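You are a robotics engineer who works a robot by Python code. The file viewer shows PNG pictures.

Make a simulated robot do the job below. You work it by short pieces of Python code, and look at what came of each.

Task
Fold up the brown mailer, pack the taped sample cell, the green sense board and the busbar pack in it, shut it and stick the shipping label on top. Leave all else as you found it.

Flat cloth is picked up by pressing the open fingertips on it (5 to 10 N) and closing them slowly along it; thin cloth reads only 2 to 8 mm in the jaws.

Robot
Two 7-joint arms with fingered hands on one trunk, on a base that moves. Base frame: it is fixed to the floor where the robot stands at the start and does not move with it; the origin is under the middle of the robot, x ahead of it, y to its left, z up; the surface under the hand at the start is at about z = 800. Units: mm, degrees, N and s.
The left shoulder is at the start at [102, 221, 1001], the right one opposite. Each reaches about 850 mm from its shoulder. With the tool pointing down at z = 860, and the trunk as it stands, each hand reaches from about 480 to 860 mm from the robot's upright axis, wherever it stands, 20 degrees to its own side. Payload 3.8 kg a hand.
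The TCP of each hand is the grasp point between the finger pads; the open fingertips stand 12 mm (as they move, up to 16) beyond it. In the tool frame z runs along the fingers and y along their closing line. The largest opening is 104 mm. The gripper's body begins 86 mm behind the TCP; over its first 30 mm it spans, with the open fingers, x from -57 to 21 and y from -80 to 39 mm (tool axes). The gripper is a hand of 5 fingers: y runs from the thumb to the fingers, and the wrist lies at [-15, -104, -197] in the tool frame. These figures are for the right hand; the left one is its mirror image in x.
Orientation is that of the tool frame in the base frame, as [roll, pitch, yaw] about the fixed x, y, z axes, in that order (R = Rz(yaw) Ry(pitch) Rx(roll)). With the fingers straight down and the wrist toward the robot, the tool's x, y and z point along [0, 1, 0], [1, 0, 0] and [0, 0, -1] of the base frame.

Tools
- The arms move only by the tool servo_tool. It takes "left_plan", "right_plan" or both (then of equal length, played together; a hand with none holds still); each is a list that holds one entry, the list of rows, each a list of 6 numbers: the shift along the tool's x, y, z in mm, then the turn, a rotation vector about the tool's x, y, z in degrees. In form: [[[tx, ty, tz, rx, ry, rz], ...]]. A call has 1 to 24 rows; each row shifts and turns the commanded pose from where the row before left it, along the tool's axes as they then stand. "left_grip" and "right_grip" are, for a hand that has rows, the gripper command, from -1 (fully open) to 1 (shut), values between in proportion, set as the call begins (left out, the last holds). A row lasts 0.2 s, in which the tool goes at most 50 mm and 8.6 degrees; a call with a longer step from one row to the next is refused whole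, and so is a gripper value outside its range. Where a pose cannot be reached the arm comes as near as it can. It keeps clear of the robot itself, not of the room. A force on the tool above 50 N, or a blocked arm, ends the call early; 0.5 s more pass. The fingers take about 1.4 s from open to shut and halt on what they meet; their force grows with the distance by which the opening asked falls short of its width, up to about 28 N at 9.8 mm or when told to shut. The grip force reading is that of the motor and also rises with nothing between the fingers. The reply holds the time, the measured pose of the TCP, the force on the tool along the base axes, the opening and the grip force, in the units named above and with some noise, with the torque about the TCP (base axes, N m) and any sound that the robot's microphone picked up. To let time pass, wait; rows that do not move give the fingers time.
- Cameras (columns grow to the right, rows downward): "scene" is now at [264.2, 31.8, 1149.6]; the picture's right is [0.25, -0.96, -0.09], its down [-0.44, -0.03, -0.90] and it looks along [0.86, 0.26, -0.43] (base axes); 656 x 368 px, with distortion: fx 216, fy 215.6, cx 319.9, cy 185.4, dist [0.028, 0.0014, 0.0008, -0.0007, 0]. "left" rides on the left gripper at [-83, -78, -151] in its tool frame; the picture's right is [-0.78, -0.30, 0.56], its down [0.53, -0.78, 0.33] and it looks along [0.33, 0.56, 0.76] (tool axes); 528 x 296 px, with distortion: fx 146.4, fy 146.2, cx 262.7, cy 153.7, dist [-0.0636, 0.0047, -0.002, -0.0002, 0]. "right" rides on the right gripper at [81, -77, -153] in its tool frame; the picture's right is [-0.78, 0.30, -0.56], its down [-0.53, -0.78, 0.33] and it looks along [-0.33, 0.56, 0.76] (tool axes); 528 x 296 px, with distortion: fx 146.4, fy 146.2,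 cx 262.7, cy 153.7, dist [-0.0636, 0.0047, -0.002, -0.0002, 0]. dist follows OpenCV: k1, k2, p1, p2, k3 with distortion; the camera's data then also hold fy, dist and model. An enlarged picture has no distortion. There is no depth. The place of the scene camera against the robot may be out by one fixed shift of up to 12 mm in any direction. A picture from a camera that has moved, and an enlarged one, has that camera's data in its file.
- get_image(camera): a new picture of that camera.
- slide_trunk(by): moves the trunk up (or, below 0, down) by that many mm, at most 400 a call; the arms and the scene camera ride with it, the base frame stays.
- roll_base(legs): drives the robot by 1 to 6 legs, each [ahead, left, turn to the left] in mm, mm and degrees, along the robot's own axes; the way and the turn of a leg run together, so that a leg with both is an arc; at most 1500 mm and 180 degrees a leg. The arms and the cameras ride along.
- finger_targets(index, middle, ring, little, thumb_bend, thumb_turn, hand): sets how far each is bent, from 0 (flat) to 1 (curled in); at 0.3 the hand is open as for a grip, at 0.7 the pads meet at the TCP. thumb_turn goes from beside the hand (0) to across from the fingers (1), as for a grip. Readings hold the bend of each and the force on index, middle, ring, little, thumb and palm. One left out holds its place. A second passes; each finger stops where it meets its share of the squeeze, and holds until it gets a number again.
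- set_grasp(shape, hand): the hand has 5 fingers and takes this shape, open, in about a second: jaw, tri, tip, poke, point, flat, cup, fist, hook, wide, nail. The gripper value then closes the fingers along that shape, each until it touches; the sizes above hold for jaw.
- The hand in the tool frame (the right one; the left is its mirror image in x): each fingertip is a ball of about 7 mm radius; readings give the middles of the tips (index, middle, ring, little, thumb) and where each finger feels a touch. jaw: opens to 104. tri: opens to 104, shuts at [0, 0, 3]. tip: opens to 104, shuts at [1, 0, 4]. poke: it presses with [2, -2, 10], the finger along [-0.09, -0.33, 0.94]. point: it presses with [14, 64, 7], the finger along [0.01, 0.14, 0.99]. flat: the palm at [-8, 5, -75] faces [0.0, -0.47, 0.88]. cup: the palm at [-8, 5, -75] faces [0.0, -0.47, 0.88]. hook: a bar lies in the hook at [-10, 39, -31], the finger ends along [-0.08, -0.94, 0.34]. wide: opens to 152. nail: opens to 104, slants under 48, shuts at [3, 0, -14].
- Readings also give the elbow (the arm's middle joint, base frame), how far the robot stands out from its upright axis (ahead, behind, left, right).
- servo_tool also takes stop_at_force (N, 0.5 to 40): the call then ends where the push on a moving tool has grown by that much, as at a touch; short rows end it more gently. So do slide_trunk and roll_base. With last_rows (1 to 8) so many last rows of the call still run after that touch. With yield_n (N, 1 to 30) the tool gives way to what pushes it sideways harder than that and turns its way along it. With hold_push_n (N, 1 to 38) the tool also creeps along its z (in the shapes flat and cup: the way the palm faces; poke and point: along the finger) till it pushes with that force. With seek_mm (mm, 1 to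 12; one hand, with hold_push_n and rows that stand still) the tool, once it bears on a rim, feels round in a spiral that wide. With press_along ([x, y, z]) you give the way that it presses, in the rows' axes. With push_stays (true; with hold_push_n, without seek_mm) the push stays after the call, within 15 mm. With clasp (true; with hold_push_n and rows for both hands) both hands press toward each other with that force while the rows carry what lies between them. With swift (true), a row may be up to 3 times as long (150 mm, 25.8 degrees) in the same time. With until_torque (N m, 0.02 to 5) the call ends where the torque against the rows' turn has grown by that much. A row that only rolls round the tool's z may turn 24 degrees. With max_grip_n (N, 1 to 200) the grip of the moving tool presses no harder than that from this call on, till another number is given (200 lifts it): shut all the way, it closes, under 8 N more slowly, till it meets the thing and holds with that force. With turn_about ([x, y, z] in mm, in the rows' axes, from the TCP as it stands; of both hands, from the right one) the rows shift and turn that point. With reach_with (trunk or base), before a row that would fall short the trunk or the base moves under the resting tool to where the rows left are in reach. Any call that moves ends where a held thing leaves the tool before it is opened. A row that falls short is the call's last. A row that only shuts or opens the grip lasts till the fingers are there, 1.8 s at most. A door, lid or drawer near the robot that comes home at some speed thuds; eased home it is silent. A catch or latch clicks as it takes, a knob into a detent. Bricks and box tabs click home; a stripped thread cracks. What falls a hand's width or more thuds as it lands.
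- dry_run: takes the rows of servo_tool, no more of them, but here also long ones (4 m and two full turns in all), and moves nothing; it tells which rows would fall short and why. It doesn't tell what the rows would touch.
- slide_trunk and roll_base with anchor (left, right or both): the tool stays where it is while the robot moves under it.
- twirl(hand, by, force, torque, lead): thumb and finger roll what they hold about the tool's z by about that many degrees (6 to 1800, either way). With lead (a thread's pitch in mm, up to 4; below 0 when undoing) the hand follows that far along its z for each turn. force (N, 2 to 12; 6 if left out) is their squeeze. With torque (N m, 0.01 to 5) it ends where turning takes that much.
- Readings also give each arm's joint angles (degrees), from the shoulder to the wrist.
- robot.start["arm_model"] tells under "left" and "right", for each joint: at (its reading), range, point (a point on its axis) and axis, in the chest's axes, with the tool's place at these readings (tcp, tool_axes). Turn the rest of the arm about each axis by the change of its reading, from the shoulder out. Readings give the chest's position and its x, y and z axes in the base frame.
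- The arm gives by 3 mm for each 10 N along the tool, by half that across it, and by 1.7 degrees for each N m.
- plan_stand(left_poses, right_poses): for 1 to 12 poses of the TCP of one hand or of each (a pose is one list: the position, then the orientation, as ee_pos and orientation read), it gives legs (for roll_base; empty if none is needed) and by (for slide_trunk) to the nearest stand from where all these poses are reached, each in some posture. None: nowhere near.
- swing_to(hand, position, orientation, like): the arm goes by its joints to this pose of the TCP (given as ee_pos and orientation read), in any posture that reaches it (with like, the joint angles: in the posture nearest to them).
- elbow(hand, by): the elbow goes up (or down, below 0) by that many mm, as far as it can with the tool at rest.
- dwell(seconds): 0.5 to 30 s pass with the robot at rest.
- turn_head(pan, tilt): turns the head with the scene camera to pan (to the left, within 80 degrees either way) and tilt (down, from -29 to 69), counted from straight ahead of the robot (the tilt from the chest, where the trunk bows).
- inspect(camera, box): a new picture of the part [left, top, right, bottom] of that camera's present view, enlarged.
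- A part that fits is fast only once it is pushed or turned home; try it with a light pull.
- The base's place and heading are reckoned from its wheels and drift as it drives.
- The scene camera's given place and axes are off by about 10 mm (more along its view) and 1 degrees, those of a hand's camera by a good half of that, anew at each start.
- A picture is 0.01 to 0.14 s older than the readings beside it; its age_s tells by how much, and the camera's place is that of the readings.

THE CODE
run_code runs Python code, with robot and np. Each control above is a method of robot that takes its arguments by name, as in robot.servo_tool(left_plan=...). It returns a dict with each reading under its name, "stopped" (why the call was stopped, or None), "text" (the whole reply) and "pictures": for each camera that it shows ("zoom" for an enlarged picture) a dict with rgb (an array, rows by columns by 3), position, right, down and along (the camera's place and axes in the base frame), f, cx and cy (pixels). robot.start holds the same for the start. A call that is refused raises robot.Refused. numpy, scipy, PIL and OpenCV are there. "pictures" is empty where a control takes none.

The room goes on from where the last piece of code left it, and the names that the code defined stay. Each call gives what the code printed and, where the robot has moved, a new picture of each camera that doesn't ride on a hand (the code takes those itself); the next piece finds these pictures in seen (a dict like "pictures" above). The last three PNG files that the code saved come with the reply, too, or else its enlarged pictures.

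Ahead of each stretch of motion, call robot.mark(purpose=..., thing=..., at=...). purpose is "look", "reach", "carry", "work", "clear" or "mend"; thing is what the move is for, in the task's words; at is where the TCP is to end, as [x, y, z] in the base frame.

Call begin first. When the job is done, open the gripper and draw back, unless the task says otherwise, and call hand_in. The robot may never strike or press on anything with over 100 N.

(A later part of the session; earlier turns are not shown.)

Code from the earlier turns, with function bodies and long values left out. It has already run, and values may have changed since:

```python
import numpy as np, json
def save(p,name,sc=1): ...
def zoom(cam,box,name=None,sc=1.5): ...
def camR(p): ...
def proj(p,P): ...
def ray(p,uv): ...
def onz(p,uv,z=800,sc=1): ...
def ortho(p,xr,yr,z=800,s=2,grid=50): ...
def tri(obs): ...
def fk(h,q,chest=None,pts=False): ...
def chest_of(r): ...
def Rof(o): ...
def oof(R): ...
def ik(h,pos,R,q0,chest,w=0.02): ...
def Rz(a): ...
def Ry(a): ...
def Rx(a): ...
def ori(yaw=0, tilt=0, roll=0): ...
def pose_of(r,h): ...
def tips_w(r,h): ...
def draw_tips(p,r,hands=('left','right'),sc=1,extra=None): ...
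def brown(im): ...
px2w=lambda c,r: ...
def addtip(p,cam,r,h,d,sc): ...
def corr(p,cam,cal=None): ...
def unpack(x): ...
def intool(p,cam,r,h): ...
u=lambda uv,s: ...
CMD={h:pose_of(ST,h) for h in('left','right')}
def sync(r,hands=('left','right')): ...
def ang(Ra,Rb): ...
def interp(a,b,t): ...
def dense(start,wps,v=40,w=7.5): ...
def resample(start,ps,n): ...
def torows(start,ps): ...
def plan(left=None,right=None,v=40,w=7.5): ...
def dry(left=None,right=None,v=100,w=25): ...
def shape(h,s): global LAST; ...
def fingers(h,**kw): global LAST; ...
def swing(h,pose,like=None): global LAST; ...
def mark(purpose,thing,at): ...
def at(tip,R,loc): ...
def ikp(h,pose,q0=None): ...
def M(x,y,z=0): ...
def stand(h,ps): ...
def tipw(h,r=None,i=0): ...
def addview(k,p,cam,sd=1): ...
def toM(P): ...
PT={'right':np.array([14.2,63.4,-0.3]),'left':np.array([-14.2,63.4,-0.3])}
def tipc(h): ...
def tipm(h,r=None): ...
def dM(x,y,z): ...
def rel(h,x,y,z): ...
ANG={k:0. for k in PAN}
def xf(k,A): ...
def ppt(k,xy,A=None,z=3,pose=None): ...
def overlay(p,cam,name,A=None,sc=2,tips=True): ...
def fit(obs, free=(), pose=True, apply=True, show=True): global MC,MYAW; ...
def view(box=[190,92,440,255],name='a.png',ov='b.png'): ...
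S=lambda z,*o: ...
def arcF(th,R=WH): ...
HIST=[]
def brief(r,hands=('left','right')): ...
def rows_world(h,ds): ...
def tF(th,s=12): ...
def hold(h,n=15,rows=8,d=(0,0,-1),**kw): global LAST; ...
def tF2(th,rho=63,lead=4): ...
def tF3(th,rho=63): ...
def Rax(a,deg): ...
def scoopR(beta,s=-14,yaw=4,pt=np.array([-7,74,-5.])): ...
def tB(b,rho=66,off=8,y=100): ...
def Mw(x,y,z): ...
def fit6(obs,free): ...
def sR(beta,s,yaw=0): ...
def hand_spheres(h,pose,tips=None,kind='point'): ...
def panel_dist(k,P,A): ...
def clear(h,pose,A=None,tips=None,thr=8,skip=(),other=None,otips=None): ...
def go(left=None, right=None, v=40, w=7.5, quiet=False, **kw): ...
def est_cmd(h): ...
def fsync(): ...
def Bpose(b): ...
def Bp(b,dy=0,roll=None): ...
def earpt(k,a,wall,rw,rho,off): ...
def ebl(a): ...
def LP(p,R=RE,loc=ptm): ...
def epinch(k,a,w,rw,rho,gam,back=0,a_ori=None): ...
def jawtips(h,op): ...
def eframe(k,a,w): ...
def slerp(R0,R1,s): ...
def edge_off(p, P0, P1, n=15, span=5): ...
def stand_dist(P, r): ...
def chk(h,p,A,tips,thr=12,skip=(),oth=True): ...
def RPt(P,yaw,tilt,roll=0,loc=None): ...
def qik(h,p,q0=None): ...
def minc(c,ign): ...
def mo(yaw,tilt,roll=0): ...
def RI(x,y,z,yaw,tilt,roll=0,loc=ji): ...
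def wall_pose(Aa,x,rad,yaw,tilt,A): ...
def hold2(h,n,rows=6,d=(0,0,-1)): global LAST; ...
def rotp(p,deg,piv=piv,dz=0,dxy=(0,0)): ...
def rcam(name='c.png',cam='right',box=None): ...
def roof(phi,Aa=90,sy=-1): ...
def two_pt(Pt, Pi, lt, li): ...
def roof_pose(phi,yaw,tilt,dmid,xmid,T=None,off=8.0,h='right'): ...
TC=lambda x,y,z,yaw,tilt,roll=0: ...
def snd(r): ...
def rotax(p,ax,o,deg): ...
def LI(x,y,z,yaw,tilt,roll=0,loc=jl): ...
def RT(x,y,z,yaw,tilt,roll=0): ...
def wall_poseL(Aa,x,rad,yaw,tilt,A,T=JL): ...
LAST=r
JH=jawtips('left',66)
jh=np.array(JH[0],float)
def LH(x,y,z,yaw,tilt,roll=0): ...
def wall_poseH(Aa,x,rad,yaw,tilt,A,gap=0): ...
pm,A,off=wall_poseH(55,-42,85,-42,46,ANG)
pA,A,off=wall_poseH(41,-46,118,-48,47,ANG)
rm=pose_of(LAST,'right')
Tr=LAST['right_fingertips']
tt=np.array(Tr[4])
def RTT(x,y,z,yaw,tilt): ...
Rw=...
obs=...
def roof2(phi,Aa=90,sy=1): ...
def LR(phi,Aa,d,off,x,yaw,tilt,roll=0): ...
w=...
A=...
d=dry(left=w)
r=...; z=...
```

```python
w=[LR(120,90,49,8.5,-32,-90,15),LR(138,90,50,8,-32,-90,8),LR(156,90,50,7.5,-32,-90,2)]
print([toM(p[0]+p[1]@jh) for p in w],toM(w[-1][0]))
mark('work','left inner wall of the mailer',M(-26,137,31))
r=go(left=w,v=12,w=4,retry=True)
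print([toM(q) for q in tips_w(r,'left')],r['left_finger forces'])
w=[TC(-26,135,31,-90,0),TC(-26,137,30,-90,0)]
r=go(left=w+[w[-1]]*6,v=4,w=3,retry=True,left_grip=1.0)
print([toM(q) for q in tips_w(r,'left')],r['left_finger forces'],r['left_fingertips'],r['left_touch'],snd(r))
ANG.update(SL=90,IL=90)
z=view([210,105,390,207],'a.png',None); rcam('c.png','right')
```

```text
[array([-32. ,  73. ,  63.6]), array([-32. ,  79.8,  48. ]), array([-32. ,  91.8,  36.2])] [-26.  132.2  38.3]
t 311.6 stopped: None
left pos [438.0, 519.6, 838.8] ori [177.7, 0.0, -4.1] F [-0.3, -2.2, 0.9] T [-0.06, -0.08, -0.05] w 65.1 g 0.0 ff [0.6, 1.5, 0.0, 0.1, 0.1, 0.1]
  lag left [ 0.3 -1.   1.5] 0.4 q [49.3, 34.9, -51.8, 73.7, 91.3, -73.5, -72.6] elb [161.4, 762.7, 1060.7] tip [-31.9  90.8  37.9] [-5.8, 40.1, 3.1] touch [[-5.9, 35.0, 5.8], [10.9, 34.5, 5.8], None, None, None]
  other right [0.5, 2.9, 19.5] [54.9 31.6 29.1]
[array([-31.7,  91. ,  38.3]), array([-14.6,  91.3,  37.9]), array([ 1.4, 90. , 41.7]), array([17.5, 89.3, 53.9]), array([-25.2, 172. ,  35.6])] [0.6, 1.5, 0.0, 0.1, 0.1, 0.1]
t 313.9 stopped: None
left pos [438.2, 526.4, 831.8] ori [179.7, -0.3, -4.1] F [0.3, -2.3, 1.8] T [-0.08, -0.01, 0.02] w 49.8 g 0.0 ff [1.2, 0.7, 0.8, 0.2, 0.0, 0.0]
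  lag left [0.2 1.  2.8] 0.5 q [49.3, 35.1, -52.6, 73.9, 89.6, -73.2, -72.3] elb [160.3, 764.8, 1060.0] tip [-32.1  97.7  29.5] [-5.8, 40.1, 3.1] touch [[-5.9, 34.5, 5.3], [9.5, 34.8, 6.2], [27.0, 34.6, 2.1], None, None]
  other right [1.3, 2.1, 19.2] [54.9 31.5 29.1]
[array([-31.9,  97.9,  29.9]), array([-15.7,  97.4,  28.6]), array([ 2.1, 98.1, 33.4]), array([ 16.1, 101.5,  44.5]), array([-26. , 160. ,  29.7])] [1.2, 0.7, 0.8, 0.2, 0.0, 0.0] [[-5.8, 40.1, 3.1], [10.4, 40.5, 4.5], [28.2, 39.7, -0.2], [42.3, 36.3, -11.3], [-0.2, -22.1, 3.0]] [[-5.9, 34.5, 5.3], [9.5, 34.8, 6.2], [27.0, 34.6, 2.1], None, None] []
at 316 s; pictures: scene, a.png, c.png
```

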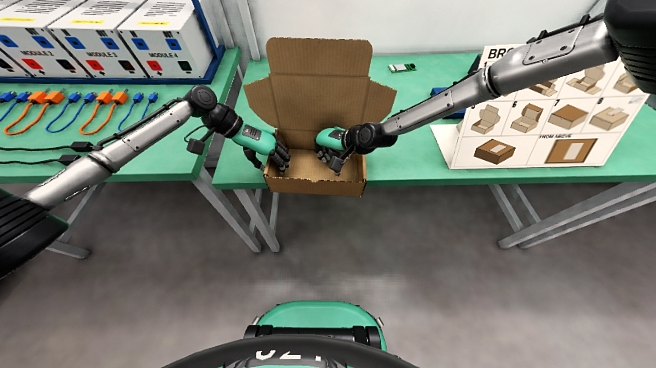

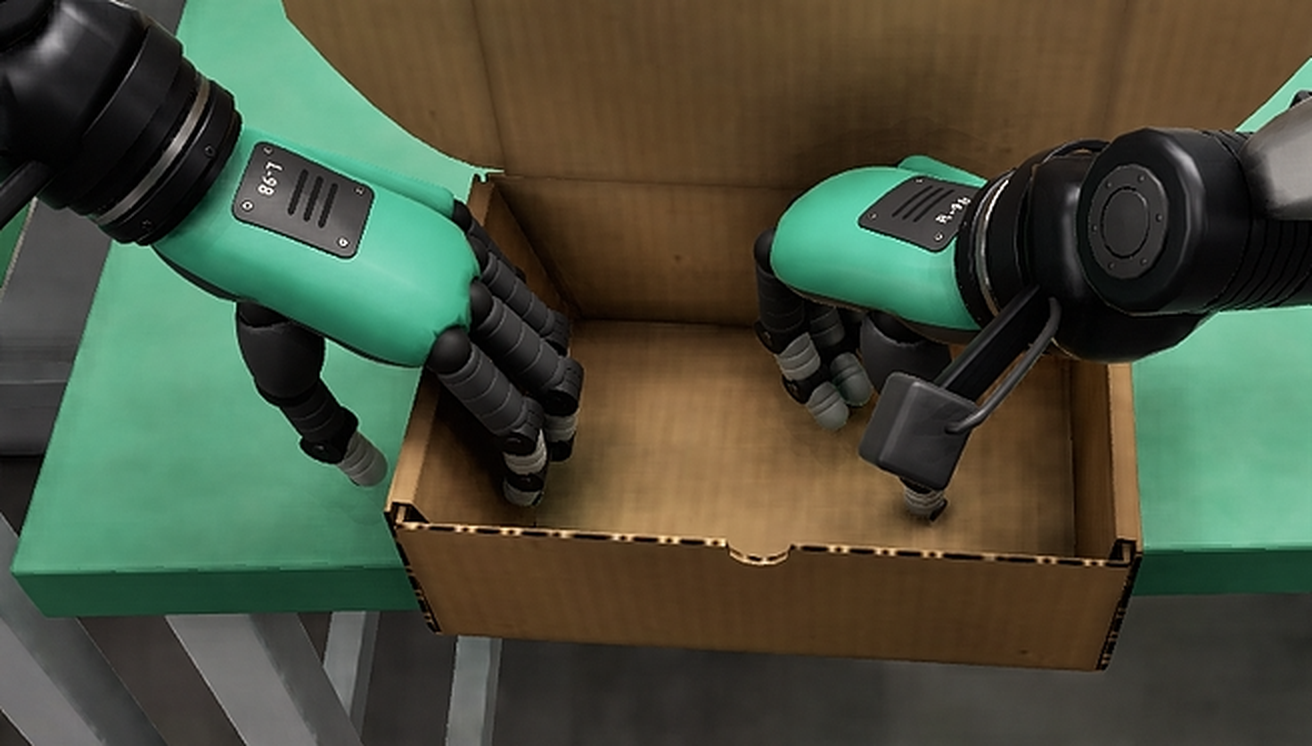

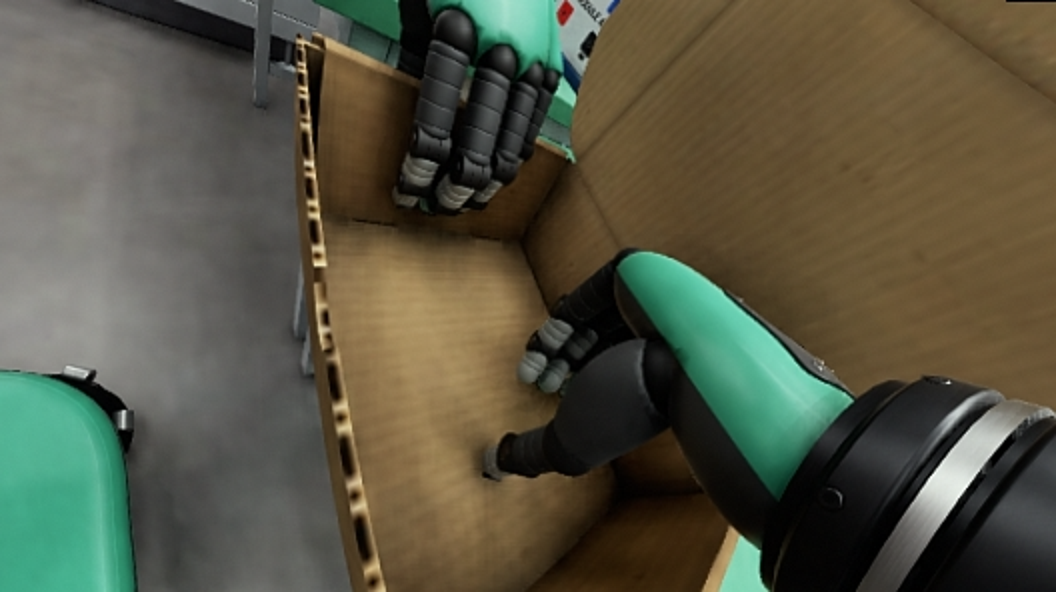

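```python
r=robot.dwell(seconds=3); LAST=r; HIST.append(r); brief(r)
print([toM(q) for q in tips_w(r,'left')],r['left_finger forces'],r['left_fingertips'],r['left_touch'],snd(r))
z=view([210,105,390,207],'a.png',None); rcam('c.png','right',[140,10,310,140])
```

```text
t 318.8 stopped: None
left pos [436.7, 524.7, 832.5] ori [179.6, -0.3, -4.4] F [-0.7, -4.6, 1.4] T [-0.09, 0.02, -0.09] w 34.9 g 17.6 ff [7.9, 2.6, 1.5, 0.2, 6.7, 0.0]
right pos [475.5, 368.0, 821.2] ori [170.4, 0.1, 136.3] F [1.5, 2.2, 19.4] T [-0.75, 0.84, -0.01] w 35.0 g 9.6 ff [0.0, 0.0, 0.0, 0.1, 19.0, 0.1]
[array([-33.3, 102.2,  30.9]), array([-17.1, 102.1,  30.9]), array([ -0.1, 101.3,  33.2]), array([ 15.9, 104.6,  46. ]), array([-29.6, 134.5,  36.9])] [7.9, 2.6, 1.5, 0.2, 6.7, 0.0] [[-5.7, 34.0, 2.8], [10.5, 33.9, 2.9], [27.6, 34.6, 0.7], [43.6, 31.2, -12.1], [-2.3, 1.7, -3.4]] [[-5.6, 29.7, 4.6], [10.5, 28.6, 5.5], [27.9, 27.8, 0.2], None, [-2.5, 7.7, -2.8]] []
at 319 s; pictures: scene, a.png, c.png
```

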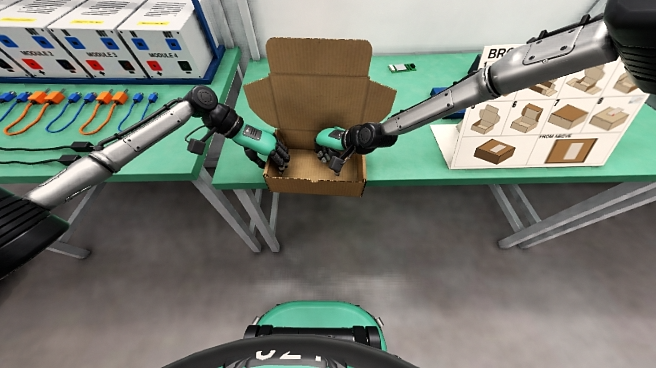

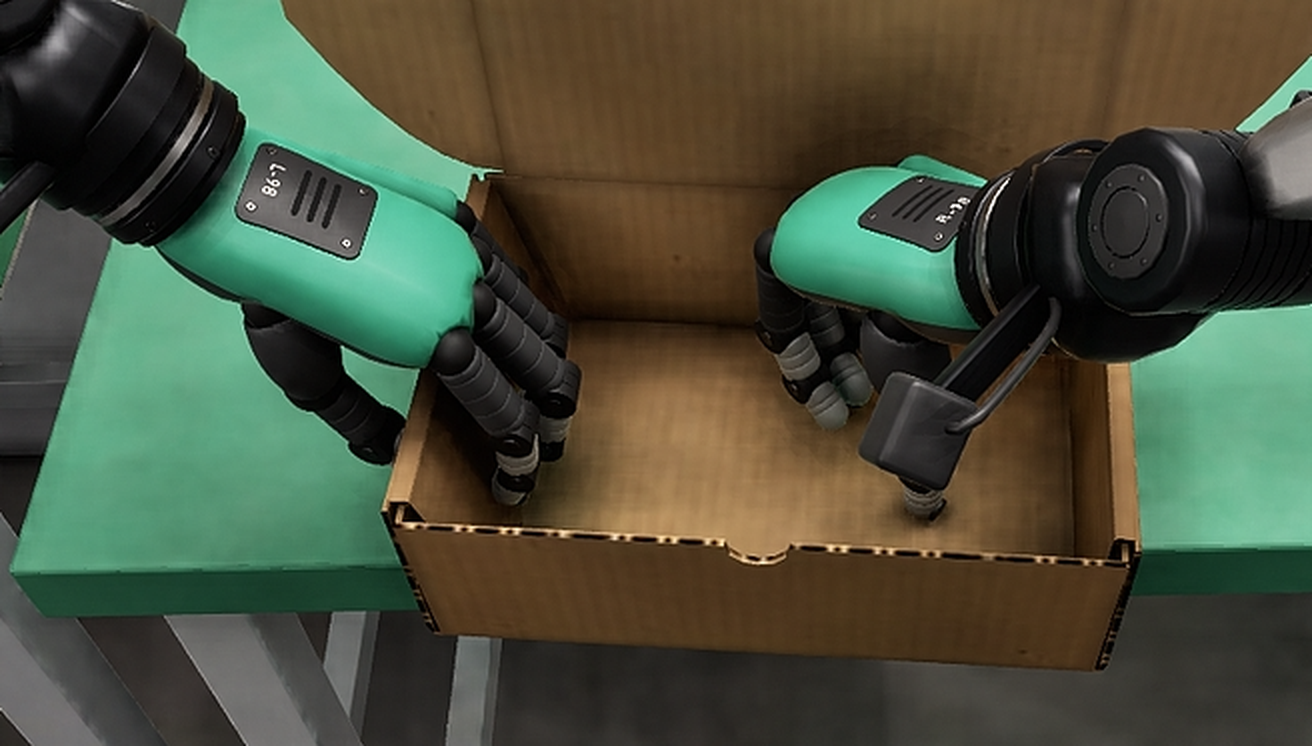

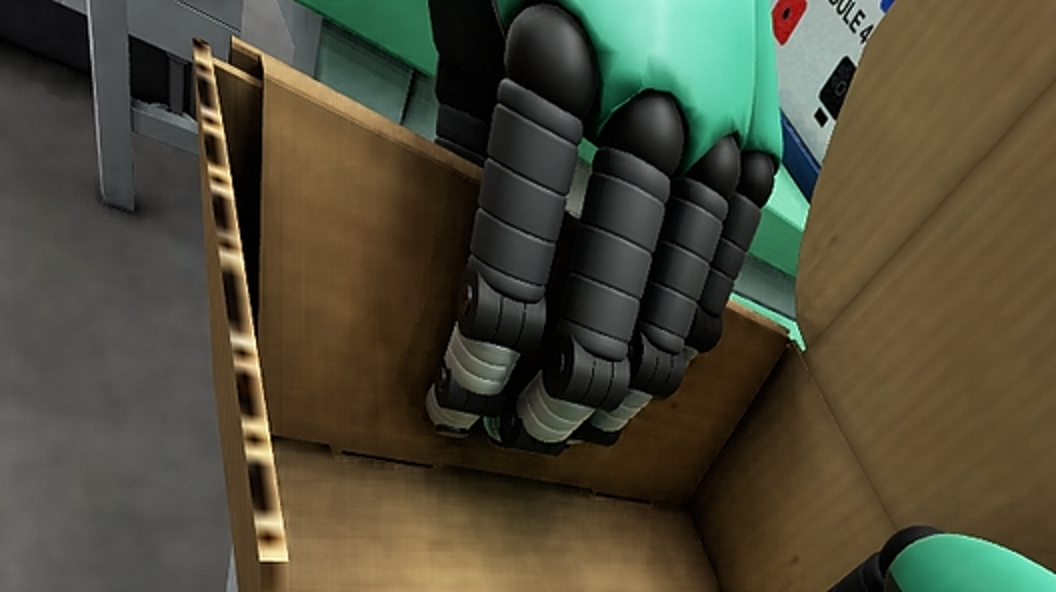

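```python
print(LAST['text'])
z=view([190,95,430,230],'a.png',None)
```

```text
clock: 318.8
left_ee_pos: [436.7, 524.7, 832.5]
left_orientation: [179.6, -0.3, -4.4]
left_contact_force: [-0.7, -4.6, 1.4]
left_mean force: [-0.33, -6.15, 1.43]
left_torque: [-0.09, 0.02, -0.09]
left_width: 34.9
left_gripper_force: 17.6
left_shape: jaw
left_bend: [0.5, 0.49, 0.5, 0.53, 0.78, 1.0]
left_finger forces: [7.9, 2.6, 1.5, 0.2, 6.7, 0.0]
left_fingertips: [[-5.7, 34.0, 2.8], [10.5, 33.9, 2.9], [27.6, 34.6, 0.7], [43.6, 31.2, -12.1], [-2.3, 1.7, -3.4]]
left_touch: [[-5.6, 29.7, 4.6], [10.5, 28.6, 5.5], [27.9, 27.8, 0.2], -, [-2.5, 7.7, -2.8]]
left_joint angles: [49.3, 34.9, -52.6, 73.9, 89.7, -73.3, -72.3]
left_elbow: [160.7, 761.2, 1063.4]
right_ee_pos: [475.5, 368.0, 821.2]
right_orientation: [170.4, 0.1, 136.3]
right_contact_force: [1.5, 2.2, 19.4]
right_mean force: [1.3, 1.78, 19.12]
right_still pressing with: 20
right_torque: [-0.75, 0.84, -0.01]
right_width: 35.0
right_gripper_force: 9.6
right_shape: fingers
right_bend: [0.76, 0.76, 0.76, 0.76, 0.41, 0.98]
right_finger forces: [0.0, 0.0, 0.0, 0.1, 19.0, 0.1]
right_fingertips: [[4.9, -5.9, -5.3], [-10.0, -4.7, -6.9], [-26.2, -4.8, -11.5], [-36.8, -3.0, -19.5], [1.0, -55.0, 1.7]]
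right_touch: [-, -, -, -, [4.9, -61.7, 7.2]]
right_joint angles: [103.5, 16.1, -147.0, 86.1, 146.6, 10.1, -30.0]
right_elbow: [248.7, 105.2, 1247.4]
trunk travel left (down, up): [-300.0, 157.0]
robot x, y, heading: [-61.5, 394.0, -0.4]
stands out: [594.0, 366.0, 448.0, 361.0]
chest position: [-76.4, 395.4, 1228.9]
chest axes: [[0.9979, -0.0074, -0.0644], [0.0075, 1.0, 0.0002], [0.0644, -0.0007, 0.9979]]
head pan, tilt: [0.1, 52.0]
at 319 s; pictures: a.png
```

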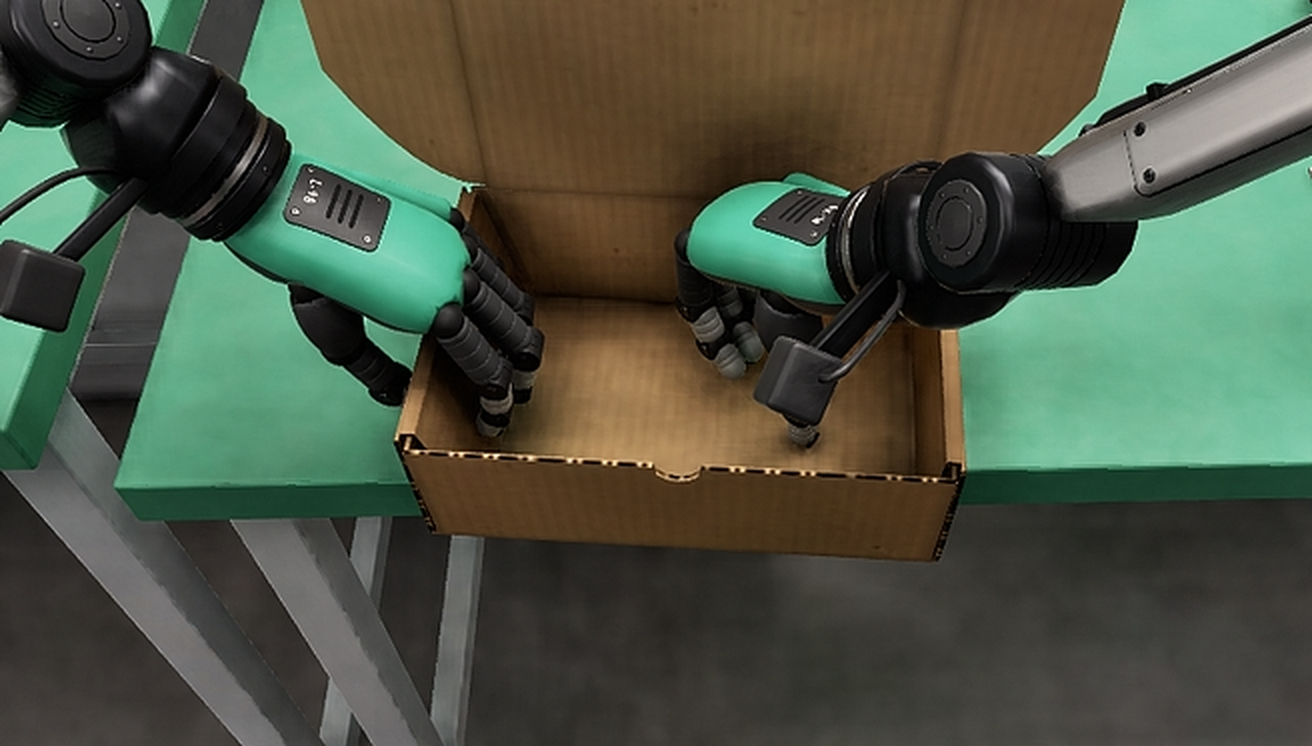

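```python
print(len(HIST))
for i,r in enumerate(HIST[-32:]):
    print(len(HIST)-32+i, r['clock'], r['stopped'], snd(r))
    for h in ('left','right'):
        print('   ',h, np.round(toM(np.array(r[h+'_ee_pos'])),1), r[h+'_orientation'], 'F',r[h+'_contact_force'],'w',r[h+'_width'],'ff',r[h+'_finger forces'])
print(CMD['left'], toM(CMD['left'][0]))
```

```text
0.0, 0.1, 0.0, 0.0]
70 235.2 stopped in row 4 (right hand): the held thing left the tool; the commanded pose is now the measured one []
    left [26.4 76.6 47.9] [179.8, -18.8, 38.0] F [-5.8, 1.7, 19.4] w 0.0 ff [18.1, 7.8, 6.1, 2.9, 29.0, 0.0]
    right [ -90.3 -104.7   84.2] [132.3, 0.0, 101.6] F [0.4, -2.1, 0.7] w 75.9 ff [1.9, 0.1, 0.0, 0.0, 0.0, 0.0]
71 237.9 None []
    left [26.5 76.6 47.9] [179.8, -18.8, 38.0] F [-4.6, 2.1, 19.4] w 0.0 ff [18.1, 7.9, 5.9, 2.7, 29.1, 0.0]
    right [ -86.9 -106.1   70.1] [155.2, 0.2, 127.5] F [-0.7, 1.0, 1.5] w 76.3 ff [1.0, 1.1, 0.0, 0.0, 0.0, 0.0]
72 241.0 None []
    left [26.6 76.6 47.8] [179.7, -18.8, 38.0] F [-5.0, 0.4, 19.4] w 0.0 ff [18.0, 8.0, 6.0, 2.3, 29.0, 0.0]
    right [ -42.2 -132.9   56.4] [165.1, 0.4, 176.7] F [-1.0, 0.3, 3.4] w 76.9 ff [0.8, 2.1, 0.0, 0.0, 0.0, 0.1]
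73 242.3 None []
    left [26.5 76.5 47.8] [179.8, -18.8, 37.9] F [-5.3, 3.6, 20.3] w 0.0 ff [18.1, 7.8, 6.5, 2.5, 29.0, 0.0]
    right [ -41.5 -115.    43.7] [172.2, 0.5, 176.7] F [-0.8, -7.6, 5.3] w 65.5 ff [2.1, 0.2, 0.2, 0.0, 8.1, 0.0]
74 244.2 None []
    left [27.9 77.2 47.2] [179.8, -19.0, 38.0] F [-4.7, 3.5, 20.0] w 0.0 ff [17.7, 8.0, 8.5, 2.2, 29.0, 0.1]
    right [ -42.9 -125.4   31.8] [-179.7, 0.2, 176.7] F [-0.9, -5.5, 6.1] w 58.3 ff [2.1, 0.0, 0.0, 0.1, 6.7, 0.0]
75 245.7 None []
    left [27.7 77.4 47.5] [179.6, -19.0, 38.0] F [-3.0, 4.6, 19.5] w 0.0 ff [17.5, 8.1, 9.6, 1.4, 28.7, 0.1]
    right [ -42.4 -129.7   32.8] [-179.5, 0.1, 176.6] F [-2.5, -9.0, 4.1] w 35.4 ff [7.3, 1.7, 0.1, 0.0, 19.8, 0.0]
76 247.9 None []
    left [28.  77.8 47.5] [179.8, -19.1, 37.9] F [-2.3, 3.8, 19.1] w 0.0 ff [17.4, 8.0, 9.5, 1.5, 28.5, 0.0]
    right [ -43.5 -138.8   32.9] [-179.2, 0.0, 176.9] F [-1.0, -3.5, 2.2] w 14.8 ff [10.3, 3.3, 0.6, 1.6, 18.9, 0.1]
77 249.8 None []
    left [27.2 76.7 46.2] [179.6, -19.1, 37.9] F [-2.6, 5.2, 20.8] w 0.0 ff [17.3, 8.2, 9.3, 2.2, 28.7, 0.0]
    right [ -41.3 -138.9   30.4] [-179.9, 0.2, 177.2] F [-3.1, -3.1, 13.1] w 14.5 ff [10.3, 3.6, 2.6, 1.9, 21.7, 0.0]
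78 251.1 None []
    left [25.4 78.1 45.5] [176.6, -22.1, 39.2] F [2.8, 3.8, 20.7] w 0.0 ff [17.8, 8.6, 1.9, 0.4, 29.3, 0.0]
    right [ -41.2 -138.9   30.2] [-179.9, 0.2, 177.2] F [-3.9, -4.2, 13.5] w 14.5 ff [10.3, 3.6, 2.5, 1.9, 22.0, 0.0]
79 253.0 None []
    left [25.2 78.2 45.5] [176.6, -22.0, 39.2] F [2.1, 3.9, 21.5] w 0.0 ff [17.9, 8.8, 2.0, 0.6, 29.2, 0.0]
    right [ -40.4 -133.3   15.2] [179.8, 0.6, 177.2] F [-1.8, 0.8, 24.7] w 14.4 ff [17.4, 0.5, 0.1, 7.0, 7.3, 0.1]
80 255.2 None ['heard: click, click']
    left [25.2 78.2 45.4] [176.5, -22.0, 39.3] F [2.3, 2.9, 21.4] w 0.0 ff [17.7, 8.7, 2.0, 0.5, 29.4, 0.0]
    right [ -43.6 -134.2   15.3] [-179.9, -5.4, 177.4] F [6.1, 3.1, 27.5] w 13.7 ff [5.8, 6.4, 2.7, 13.2, 8.7, 0.1]
81 256.8 None []
    left [25.4 80.2 45. ] [177.5, -21.4, 38.9] F [0.3, 0.3, 0.4] w 20.5 ff [0.1, 0.0, 0.1, 0.0, 0.2, 0.1]
    right [ -43.5 -133.3   14.7] [179.1, -6.4, 177.0] F [4.1, 0.9, 25.8] w 14.7 ff [7.9, 9.2, 7.5, 3.5, 5.3, 0.1]
82 259.0 None []
    left [ -3.4 139.1 114.1] [176.8, -21.1, -3.1] F [0.4, -0.4, 0.6] w 41.7 ff [0.0, 0.1, 0.0, 0.0, 0.1, 0.0]
    right [ -43.6 -133.4   14.7] [179.0, -6.5, 177.0] F [3.7, 0.3, 27.2] w 14.7 ff [8.5, 9.3, 7.3, 3.2, 5.1, 0.1]
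83 263.7 None []
    left [-166.6  200.6  -71.6] [127.9, -0.2, 66.3] F [-0.1, 0.4, -0.4] w 97.3 ff [0.0, 0.0, 0.1, 0.0, 0.0, 0.1]
    right [ -24.6 -136.4   15.3] [178.9, -6.8, -172.4] F [-0.4, 0.2, 1.7] w 14.3 ff [8.3, 6.0, 0.1, 0.0, 10.1, 0.1]
84 269.7 None []
    left [-166.6  200.7  -72. ] [127.9, -0.1, 66.2] F [0.2, 0.8, -0.1] w 97.3 ff [0.0, 0.1, 0.1, 0.1, 0.0, 0.0]
    right [ -9.8 126.8  82.3] [158.4, -0.1, 175.4] F [0.2, -0.3, -1.0] w 95.3 ff [0.1, 0.0, 0.1, 0.1, 0.0, 0.0]
85 271.8 None []
    left [-166.4  202.1  -72. ] [127.9, -0.1, 66.3] F [-0.3, -0.1, 0.4] w 97.3 ff [0.1, 0.1, 0.1, 0.0, 0.0, 0.0]
    right [-18.3 137.1  38.1] [159.0, -0.1, 176.5] F [0.6, -0.7, 0.3] w 95.3 ff [0.1, 0.0, 0.0, 0.0, 0.1, 0.1]
86 274.0 None []
    left [-166.4  201.9  -70.5] [127.9, -0.1, 66.2] F [0.3, -0.1, -0.7] w 97.3 ff [0.0, 0.1, 0.1, 0.0, 0.1, 0.1]
    right [-16.8 133.8  33.1] [160.1, 0.0, 176.4] F [0.0, -2.6, 12.1] w 92.0 ff [0.2, 0.0, 0.0, 0.0, 12.6, 0.0]
87 279.6 stopped in row 3 (right hand): the held thing left the tool; the commanded pose is now the measured one []
    left [-141.8  200.3  -73.6] [127.2, 0.1, 68.4] F [0.1, 0.3, -0.5] w 97.3 ff [0.0, 0.1, 0.0, 0.0, 0.0, 0.1]
    right [-14.7 135.6  33.1] [160.3, 0.3, 176.2] F [0.3, -0.3, 1.7] w 34.4 ff [0.1, 0.0, 0.1, 0.0, 1.0, 0.1]
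88 280.6 stopped in row 1 (right hand): the held thing left the tool; the commanded pose is now the measured one []
    left [-141.8  200.   -73.6] [127.1, 0.1, 68.3] F [0.1, -0.6, 0.2] w 97.3 ff [0.1, 0.1, 0.0, 0.1, 0.1, 0.0]
    right [-13.4 133.9  33.4] [160.4, 0.3, 176.2] F [-0.2, 0.7, 0.7] w 34.7 ff [0.4, 0.0, 0.0, 0.0, 0.8, 0.0]
89 281.8 stopped in row 3 (right hand): the held thing left the tool; the commanded pose is now the measured one []
    left [-128.6  198.7  -74.5] [126.5, 0.1, 69.3] F [-0.3, -0.4, 0.5] w 97.3 ff [0.1, 0.1, 0.0, 0.0, 0.0, 0.0]
    right [-13.5 134.1  33.5] [160.3, 0.3, 176.2] F [0.0, 0.9, 1.4] w 34.6 ff [0.2, 0.1, 0.0, 0.0, 0.5, 0.1]
90 283.0 None []
    left [-104.3  194.7  -77.3] [125.3, -0.3, 72.2] F [-9.9, 1.3, 2.1] w 97.3 ff [0.0, 0.1, 11.4, 0.0, 0.0, 0.0]
    right [-16.8 136.3  33.3] [160.2, 0.3, 176.2] F [-0.8, 0.1, -0.3] w 34.2 ff [0.3, 0.0, 0.0, 0.1, 0.0, 0.0]
91 284.7 None []
    left [-108.2  194.8  -74.1] [125.1, -0.6, 72.5] F [-2.6, -0.3, -0.1] w 97.3 ff [0.0, 0.1, 2.9, 0.0, 0.0, 0.0]
    right [-15.3 134.4  32.9] [160.2, 0.2, 176.2] F [-0.3, 0.7, 0.4] w 34.2 ff [0.2, 0.0, 0.1, 0.1, 0.6, 0.0]
92 287.9 None []
    left [-109.8  193.2  -72.6] [125.3, -0.5, 72.3] F [0.4, 0.6, 0.4] w 97.3 ff [0.1, 0.1, 0.0, 0.1, 0.0, 0.1]
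    right [-13.5 125.6  45.3] [145.5, -0.2, 176.2] F [0.0, -3.6, 13.6] w 31.7 ff [0.4, 0.0, 0.1, 0.4, 13.6, 0.0]
93 293.9 None []
    left [-70.5 179.5  18.7] [136.1, 0.2, 48.8] F [0.5, 2.9, -2.4] w 97.3 ff [3.2, 0.0, 0.0, 0.0, 0.1, 0.0]
    right [-14.2 125.4  45.7] [145.3, 0.0, 176.2] F [0.3, -2.8, 12.0] w 33.2 ff [0.3, 1.2, 0.0, 0.4, 12.6, 0.1]
94 300.1 None []
    left [-65.5 256.7  33.3] [133.1, -0.1, 38.7] F [0.7, -0.6, 0.0] w 66.1 ff [0.1, 0.0, 0.0, 0.0, 0.0, 0.1]
    right [-14.3 125.4  45.6] [145.3, 0.0, 176.2] F [0.2, -2.0, 12.4] w 34.5 ff [0.3, 0.0, 0.0, 0.4, 12.9, 0.0]
95 303.6 None []
    left [-63.  257.1  31. ] [133.2, 0.0, 38.7] F [0.5, 0.1, 0.1] w 66.1 ff [0.1, 0.0, 0.1, 0.1, 0.0, 0.1]
    right [ 20.3 -18.7  26.7] [169.2, 0.1, 136.4] F [-0.1, -0.9, 0.2] w 34.4 ff [0.0, 0.0, 0.1, 0.0, 0.0, 0.0]
96 305.4 None []
    left [-64.7 256.7  31.2] [133.2, 0.0, 38.7] F [0.3, 0.5, -0.4] w 66.1 ff [0.0, 0.0, 0.1, 0.0, 0.0, 0.1]
    right [ 22.  -17.1  22. ] [170.5, 0.2, 136.3] F [0.2, 2.0, 19.5] w 35.3 ff [0.0, 0.0, 0.1, 0.0, 19.4, 0.1]
97 309.9 None []
    left [-25.7 110.1  71.4] [157.4, -0.2, -3.9] F [0.6, 0.4, 2.5] w 66.0 ff [0.1, 1.9, 0.0, 0.0, 0.0, 0.0]
    right [ 21.8 -17.1  22.1] [170.4, 0.2, 136.3] F [2.3, 2.2, 18.3] w 35.3 ff [0.0, 0.0, 0.1, 0.1, 19.0, 0.1]
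98 311.6 None []
    left [-25.7 131.2  39.8] [177.7, 0.0, -4.1] F [-0.3, -2.2, 0.9] w 65.1 ff [0.6, 1.5, 0.0, 0.1, 0.1, 0.1]
    right [ 21.9 -17.3  22.2] [170.4, 0.2, 136.3] F [0.5, 2.9, 19.5] w 35.2 ff [0.0, 0.0, 0.0, 0.0, 19.2, 0.0]
99 313.9 None []
    left [-25.9 138.   32.8] [179.7, -0.3, -4.1] F [0.3, -2.3, 1.8] w 49.8 ff [1.2, 0.7, 0.8, 0.2, 0.0, 0.0]
    right [ 21.9 -17.3  22.2] [170.4, 0.1, 136.3] F [1.3, 2.1, 19.2] w 35.2 ff [0.0, 0.1, 0.1, 0.1, 19.0, 0.0]
100 318.8 None []
    left [-27.3 136.2  33.5] [179.6, -0.3, -4.4] F [-0.7, -4.6, 1.4] w 34.9 ff [7.9, 2.6, 1.5, 0.2, 6.7, 0.0]
    right [ 21.8 -17.6  22.2] [170.4, 0.1, 136.3] F [1.5, 2.2, 19.4] w 35.0 ff [0.0, 0.0, 0.0, 0.1, 19.0, 0.1]
(array([438. , 525.4, 829. ]), array([[ 1. , -0.1,  0. ],
       [-0.1, -1. ,  0. ],
       [ 0. ,  0. , -1. ]])) [-26. 137.  30.]
at 319 s; pictures: none, as the robot has not moved
```

```python
for i in (75,76,77,79,80):
    r=HIST[i];print(i,r['right_width'],r['right_fingertips'],r['right_bend'],r['right_touch'])
    print(np.round([toM(t) for t in tips_w(r,'right')],1).tolist())
r=LAST;print(np.round([toM(t) for t in tips_w(r,'left')],1).tolist())
p=rcam('c.png','left'); p=rcam('d.png','right')
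z=view([255,135,325,190],'a.png',None)
```

```text
75 35.4 [[6.1, 37.4, 4.6], [-9.8, 37.3, 2.8], [-28.1, 41.3, 0.3], [-42.2, 40.0, -11.9], [0.3, -0.2, 0.3]] [0.47, 0.47, 0.44, 0.45, 0.75, 1.0] [[6.0, 32.8, 5.9], [-10.0, 32.3, 4.1], None, None, [1.8, 5.1, 0.1]]
[[-48.8, -92.4, 27.9], [-32.9, -92.4, 29.7], [-14.6, -88.2, 32.2], [-0.5, -89.3, 44.4], [-42.7, -129.9, 32.5]]
76 14.8 [[4.8, 28.0, 2.8], [-11.0, 28.1, 2.4], [-26.7, 29.0, 0.1], [-43.4, 40.4, -11.0], [-0.2, 9.2, 0.0]] [0.55, 0.54, 0.54, 0.46, 0.71, 1.0] [[5.4, 23.0, 2.5], [-11.0, 23.9, 3.0], [-26.9, 22.5, -0.5], [-45.9, 22.1, -48.1], [0.5, 14.3, 0.0]]
[[-48.7, -110.9, 29.7], [-32.9, -110.6, 30.1], [-17.2, -109.5, 32.4], [-0.6, -97.7, 43.3], [-43.5, -129.6, 32.8]]
77 14.5 [[5.6, 27.1, 3.0], [-11.0, 28.1, 2.4], [-28.8, 27.9, 0.2], [-42.7, 40.3, -11.4], [-0.2, 9.2, 0.0]] [0.55, 0.55, 0.55, 0.46, 0.7, 1.0] [[6.4, 22.9, 3.3], [-10.4, 22.5, 3.4], [-27.9, 22.2, 0.4], [-45.4, 21.2, -48.6], [0.5, 13.8, -0.2]]
[[-47.4, -111.9, 27.3], [-30.8, -110.6, 28.0], [-13.0, -110.5, 30.3], [0.6, -97.8, 41.9], [-41.3, -129.7, 30.4]]
79 14.4 [[6.3, 26.2, 3.1], [-10.7, 28.9, 2.6], [-28.0, 25.9, -0.4], [-43.0, 43.7, -12.1], [0.1, 4.1, 1.7]] [0.56, 0.54, 0.55, 0.44, 0.72, 1.0] [[10.6, 25.9, 9.8], [-6.7, 26.3, 10.4], None, [-46.6, 18.4, -65.6], [0.0, 9.7, 2.1]]
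[[-47.1, -107.2, 12.1], [-30.2, -104.2, 12.8], [-12.9, -106.9, 16.0], [1.7, -88.9, 27.9], [-40.6, -129.2, 13.5]]
80 13.7 [[6.5, 24.9, 3.2], [-10.3, 26.8, 2.0], [-28.0, 25.9, -0.4], [-41.7, 38.9, -11.0], [-2.2, 2.4, 1.7]] [0.57, 0.56, 0.56, 0.46, 0.71, 1.0] [[1.1, 25.1, 10.6], [-15.8, 25.0, 8.8], [-32.2, 25.3, 7.9], [-46.8, 17.6, -69.4], [-2.3, 8.7, 1.9]]
[[-50.9, -109.5, 12.7], [-34.1, -107.2, 12.3], [-16.3, -107.7, 13.0], [-1.9, -94.4, 22.3], [-41.7, -131.8, 13.4]]
[[-33.3, 102.2, 30.9], [-17.1, 102.1, 30.9], [-0.1, 101.3, 33.2], [15.9, 104.6, 46.0], [-29.6, 134.5, 36.9]]
at 319 s; pictures: c.png, d.png, a.png
```

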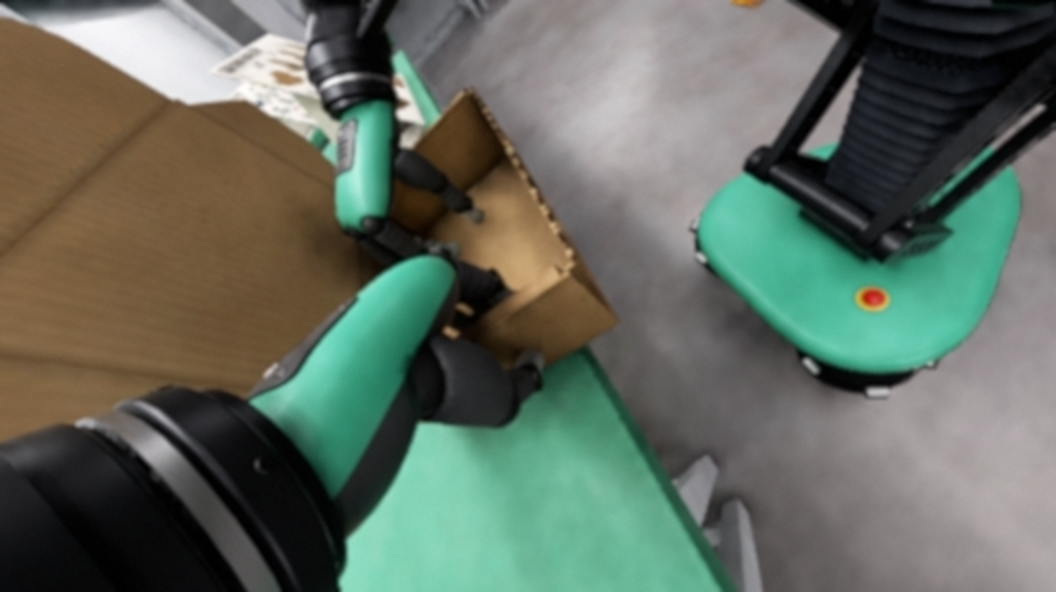

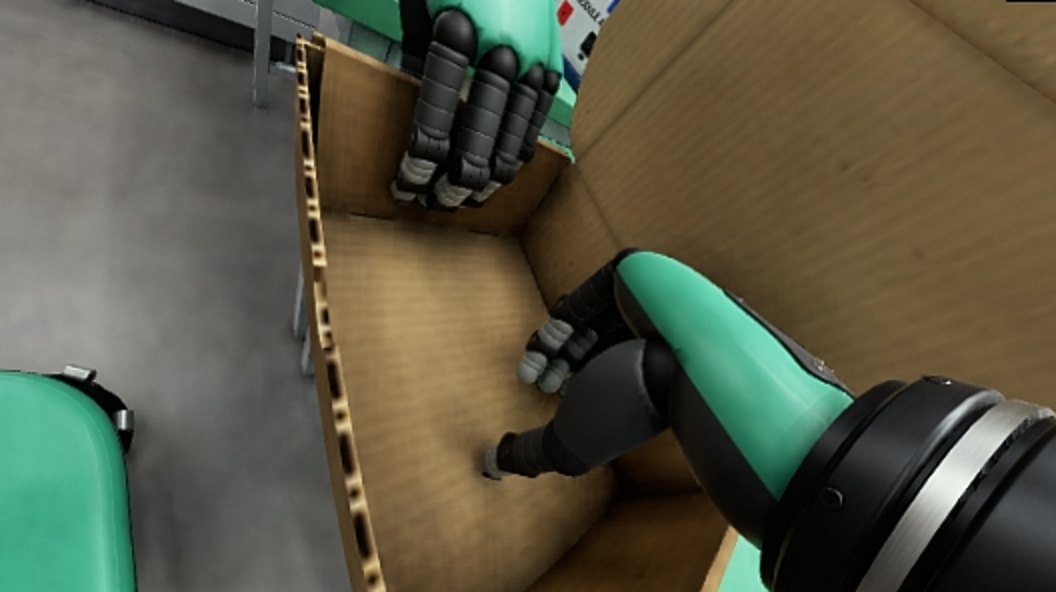

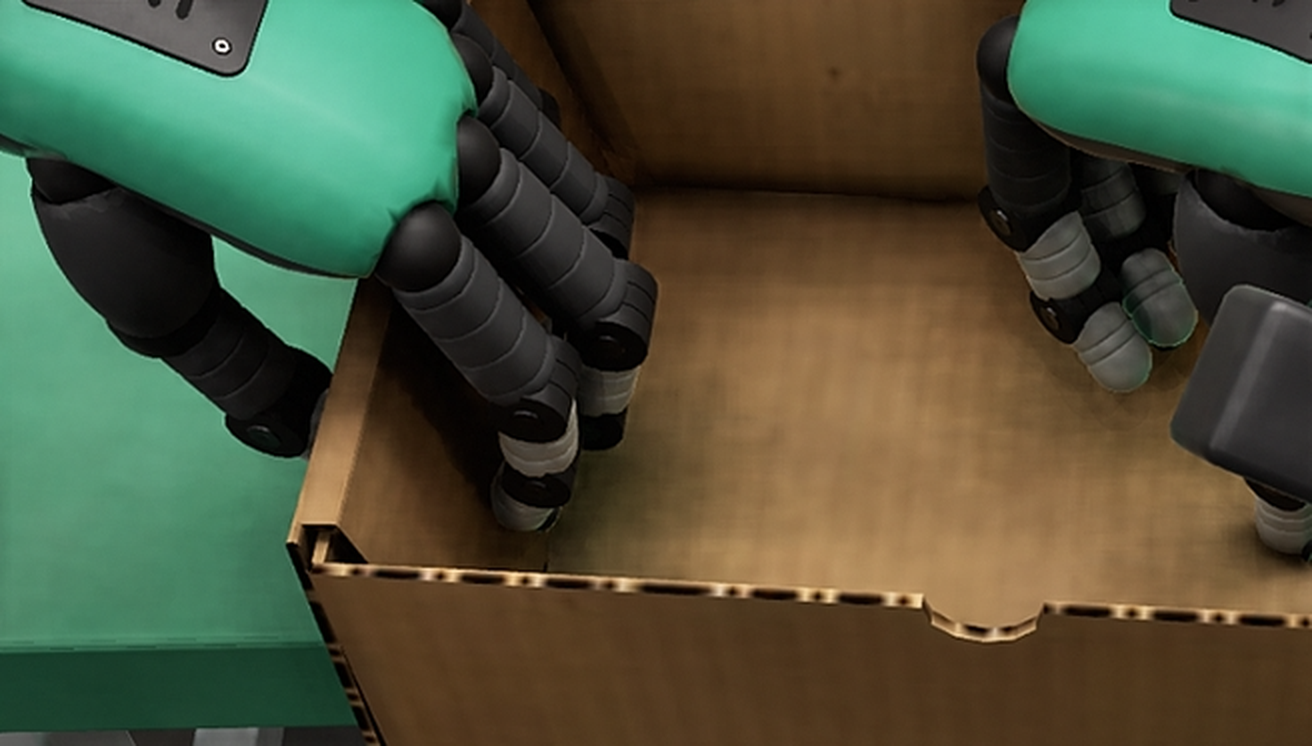

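```python
mark('work','mailer left side wall',M(-26,137,30))
r=robot.servo_tool(left_plan=[[[0]*6]*8],left_grip=1,max_grip_n=200); LAST=r; HIST.append(r); brief(r); print(snd(r), r['left_fingertips'], r['left_bend'])
print(np.round([toM(t) for t in tips_w(r,'left')],1).tolist())
```

```text
t 320.5 stopped: None
left pos [437.0, 526.6, 832.1] ori [179.7, -0.2, -4.4] F [-0.4, 2.0, 1.7] T [-0.09, 0.05, -0.18] w 21.8 g 28.2 ff [10.6, 3.7, 2.4, 1.2, 20.4, 0.0]
right pos [475.5, 368.6, 821.0] ori [170.5, 0.2, 136.3] F [2.0, 1.5, 18.9] T [-0.75, 0.84, -0.01] w 35.4 g 9.6 ff [0.0, 0.0, 0.1, 0.0, 18.6, 0.0]
[] [[-5.5, 25.3, 4.3], [10.3, 26.1, 2.0], [26.4, 25.6, 0.2], [43.5, 26.2, -12.0], [-2.6, 7.1, -3.7]] [0.56, 0.56, 0.56, 0.57, 0.79, 1.0]
[[-32.9, 112.8, 28.9], [-17.1, 111.9, 31.3], [-1.0, 112.2, 33.1], [16.1, 111.5, 45.4], [-29.8, 131.0, 36.8]]
at 321 s; pictures: scene
```

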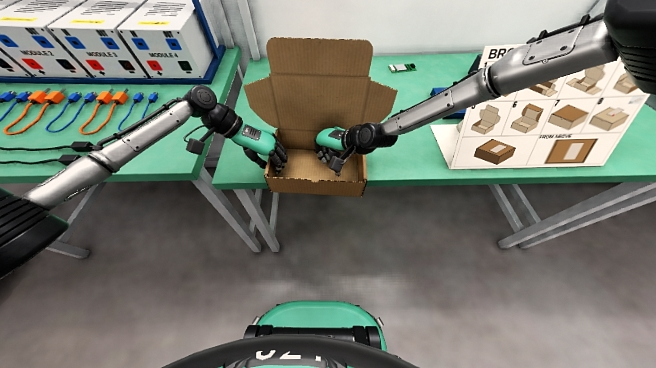

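```python
mark('work','mailer left side wall',M(-26,135,15))
R_=pose_of(LAST,'left')[1]
r=robot.servo_tool(left_plan=[[[0]*6]*8],left_grip=1,max_grip_n=9,hold_push_n=25,press_along=list(R_.T@np.array([0,0,-1.]))); LAST=r; HIST.append(r); brief(r); print(snd(r), r['left_fingertips'], r['left_touch'])
print(np.round([toM(t) for t in tips_w(r,'left')],1).tolist())
```

```text
t 322.4 stopped: None
left pos [438.7, 524.2, 813.1] ori [178.6, -0.7, -4.0] F [-1.5, -0.1, 21.2] T [-0.41, 0.12, -0.05] w 19.1 g 8.9 ff [16.5, 1.3, 0.0, 1.9, 5.8, 0.0]
right pos [474.8, 368.9, 820.5] ori [170.3, 0.2, 136.2] F [1.2, 2.5, 19.2] T [-0.72, 0.85, -0.05] w 35.0 g 9.5 ff [0.1, 0.0, 0.0, 0.0, 19.5, 0.0]
  > heard: click, click
['heard: click, click'] [[-5.5, 23.2, 1.8], [11.3, 23.3, 1.8], [27.3, 23.5, 0.5], [43.5, 26.2, -12.0], [-0.7, 1.8, -0.4]] [[-9.8, 22.8, 10.2], [7.4, 21.7, 10.2], None, [47.9, 18.4, -66.4], [-0.5, 7.5, 0.8]]
[[-30.8, 112.6, 12.8], [-14.0, 112.4, 13.0], [1.9, 112.2, 14.5], [18.0, 109.7, 27.3], [-26.0, 134.0, 14.5]]
at 322 s; pictures: scene
```

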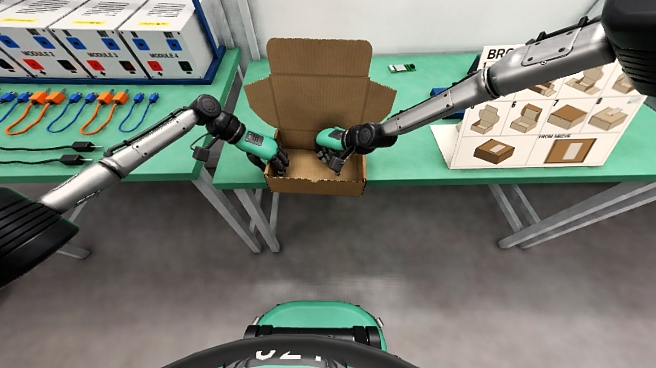

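```python
z1=zoom('scene',[370,30,656,190],'a.png',2)
z2=zoom('scene',[375,50,435,84],'b.png',1.5)
z3=zoom('scene',[100,0,300,112],'c.png',1.5)
print(z1['position'])
```

```text
[  50.1  394.2 1326.9]
at 322 s; pictures: a.png, b.png, c.png
```

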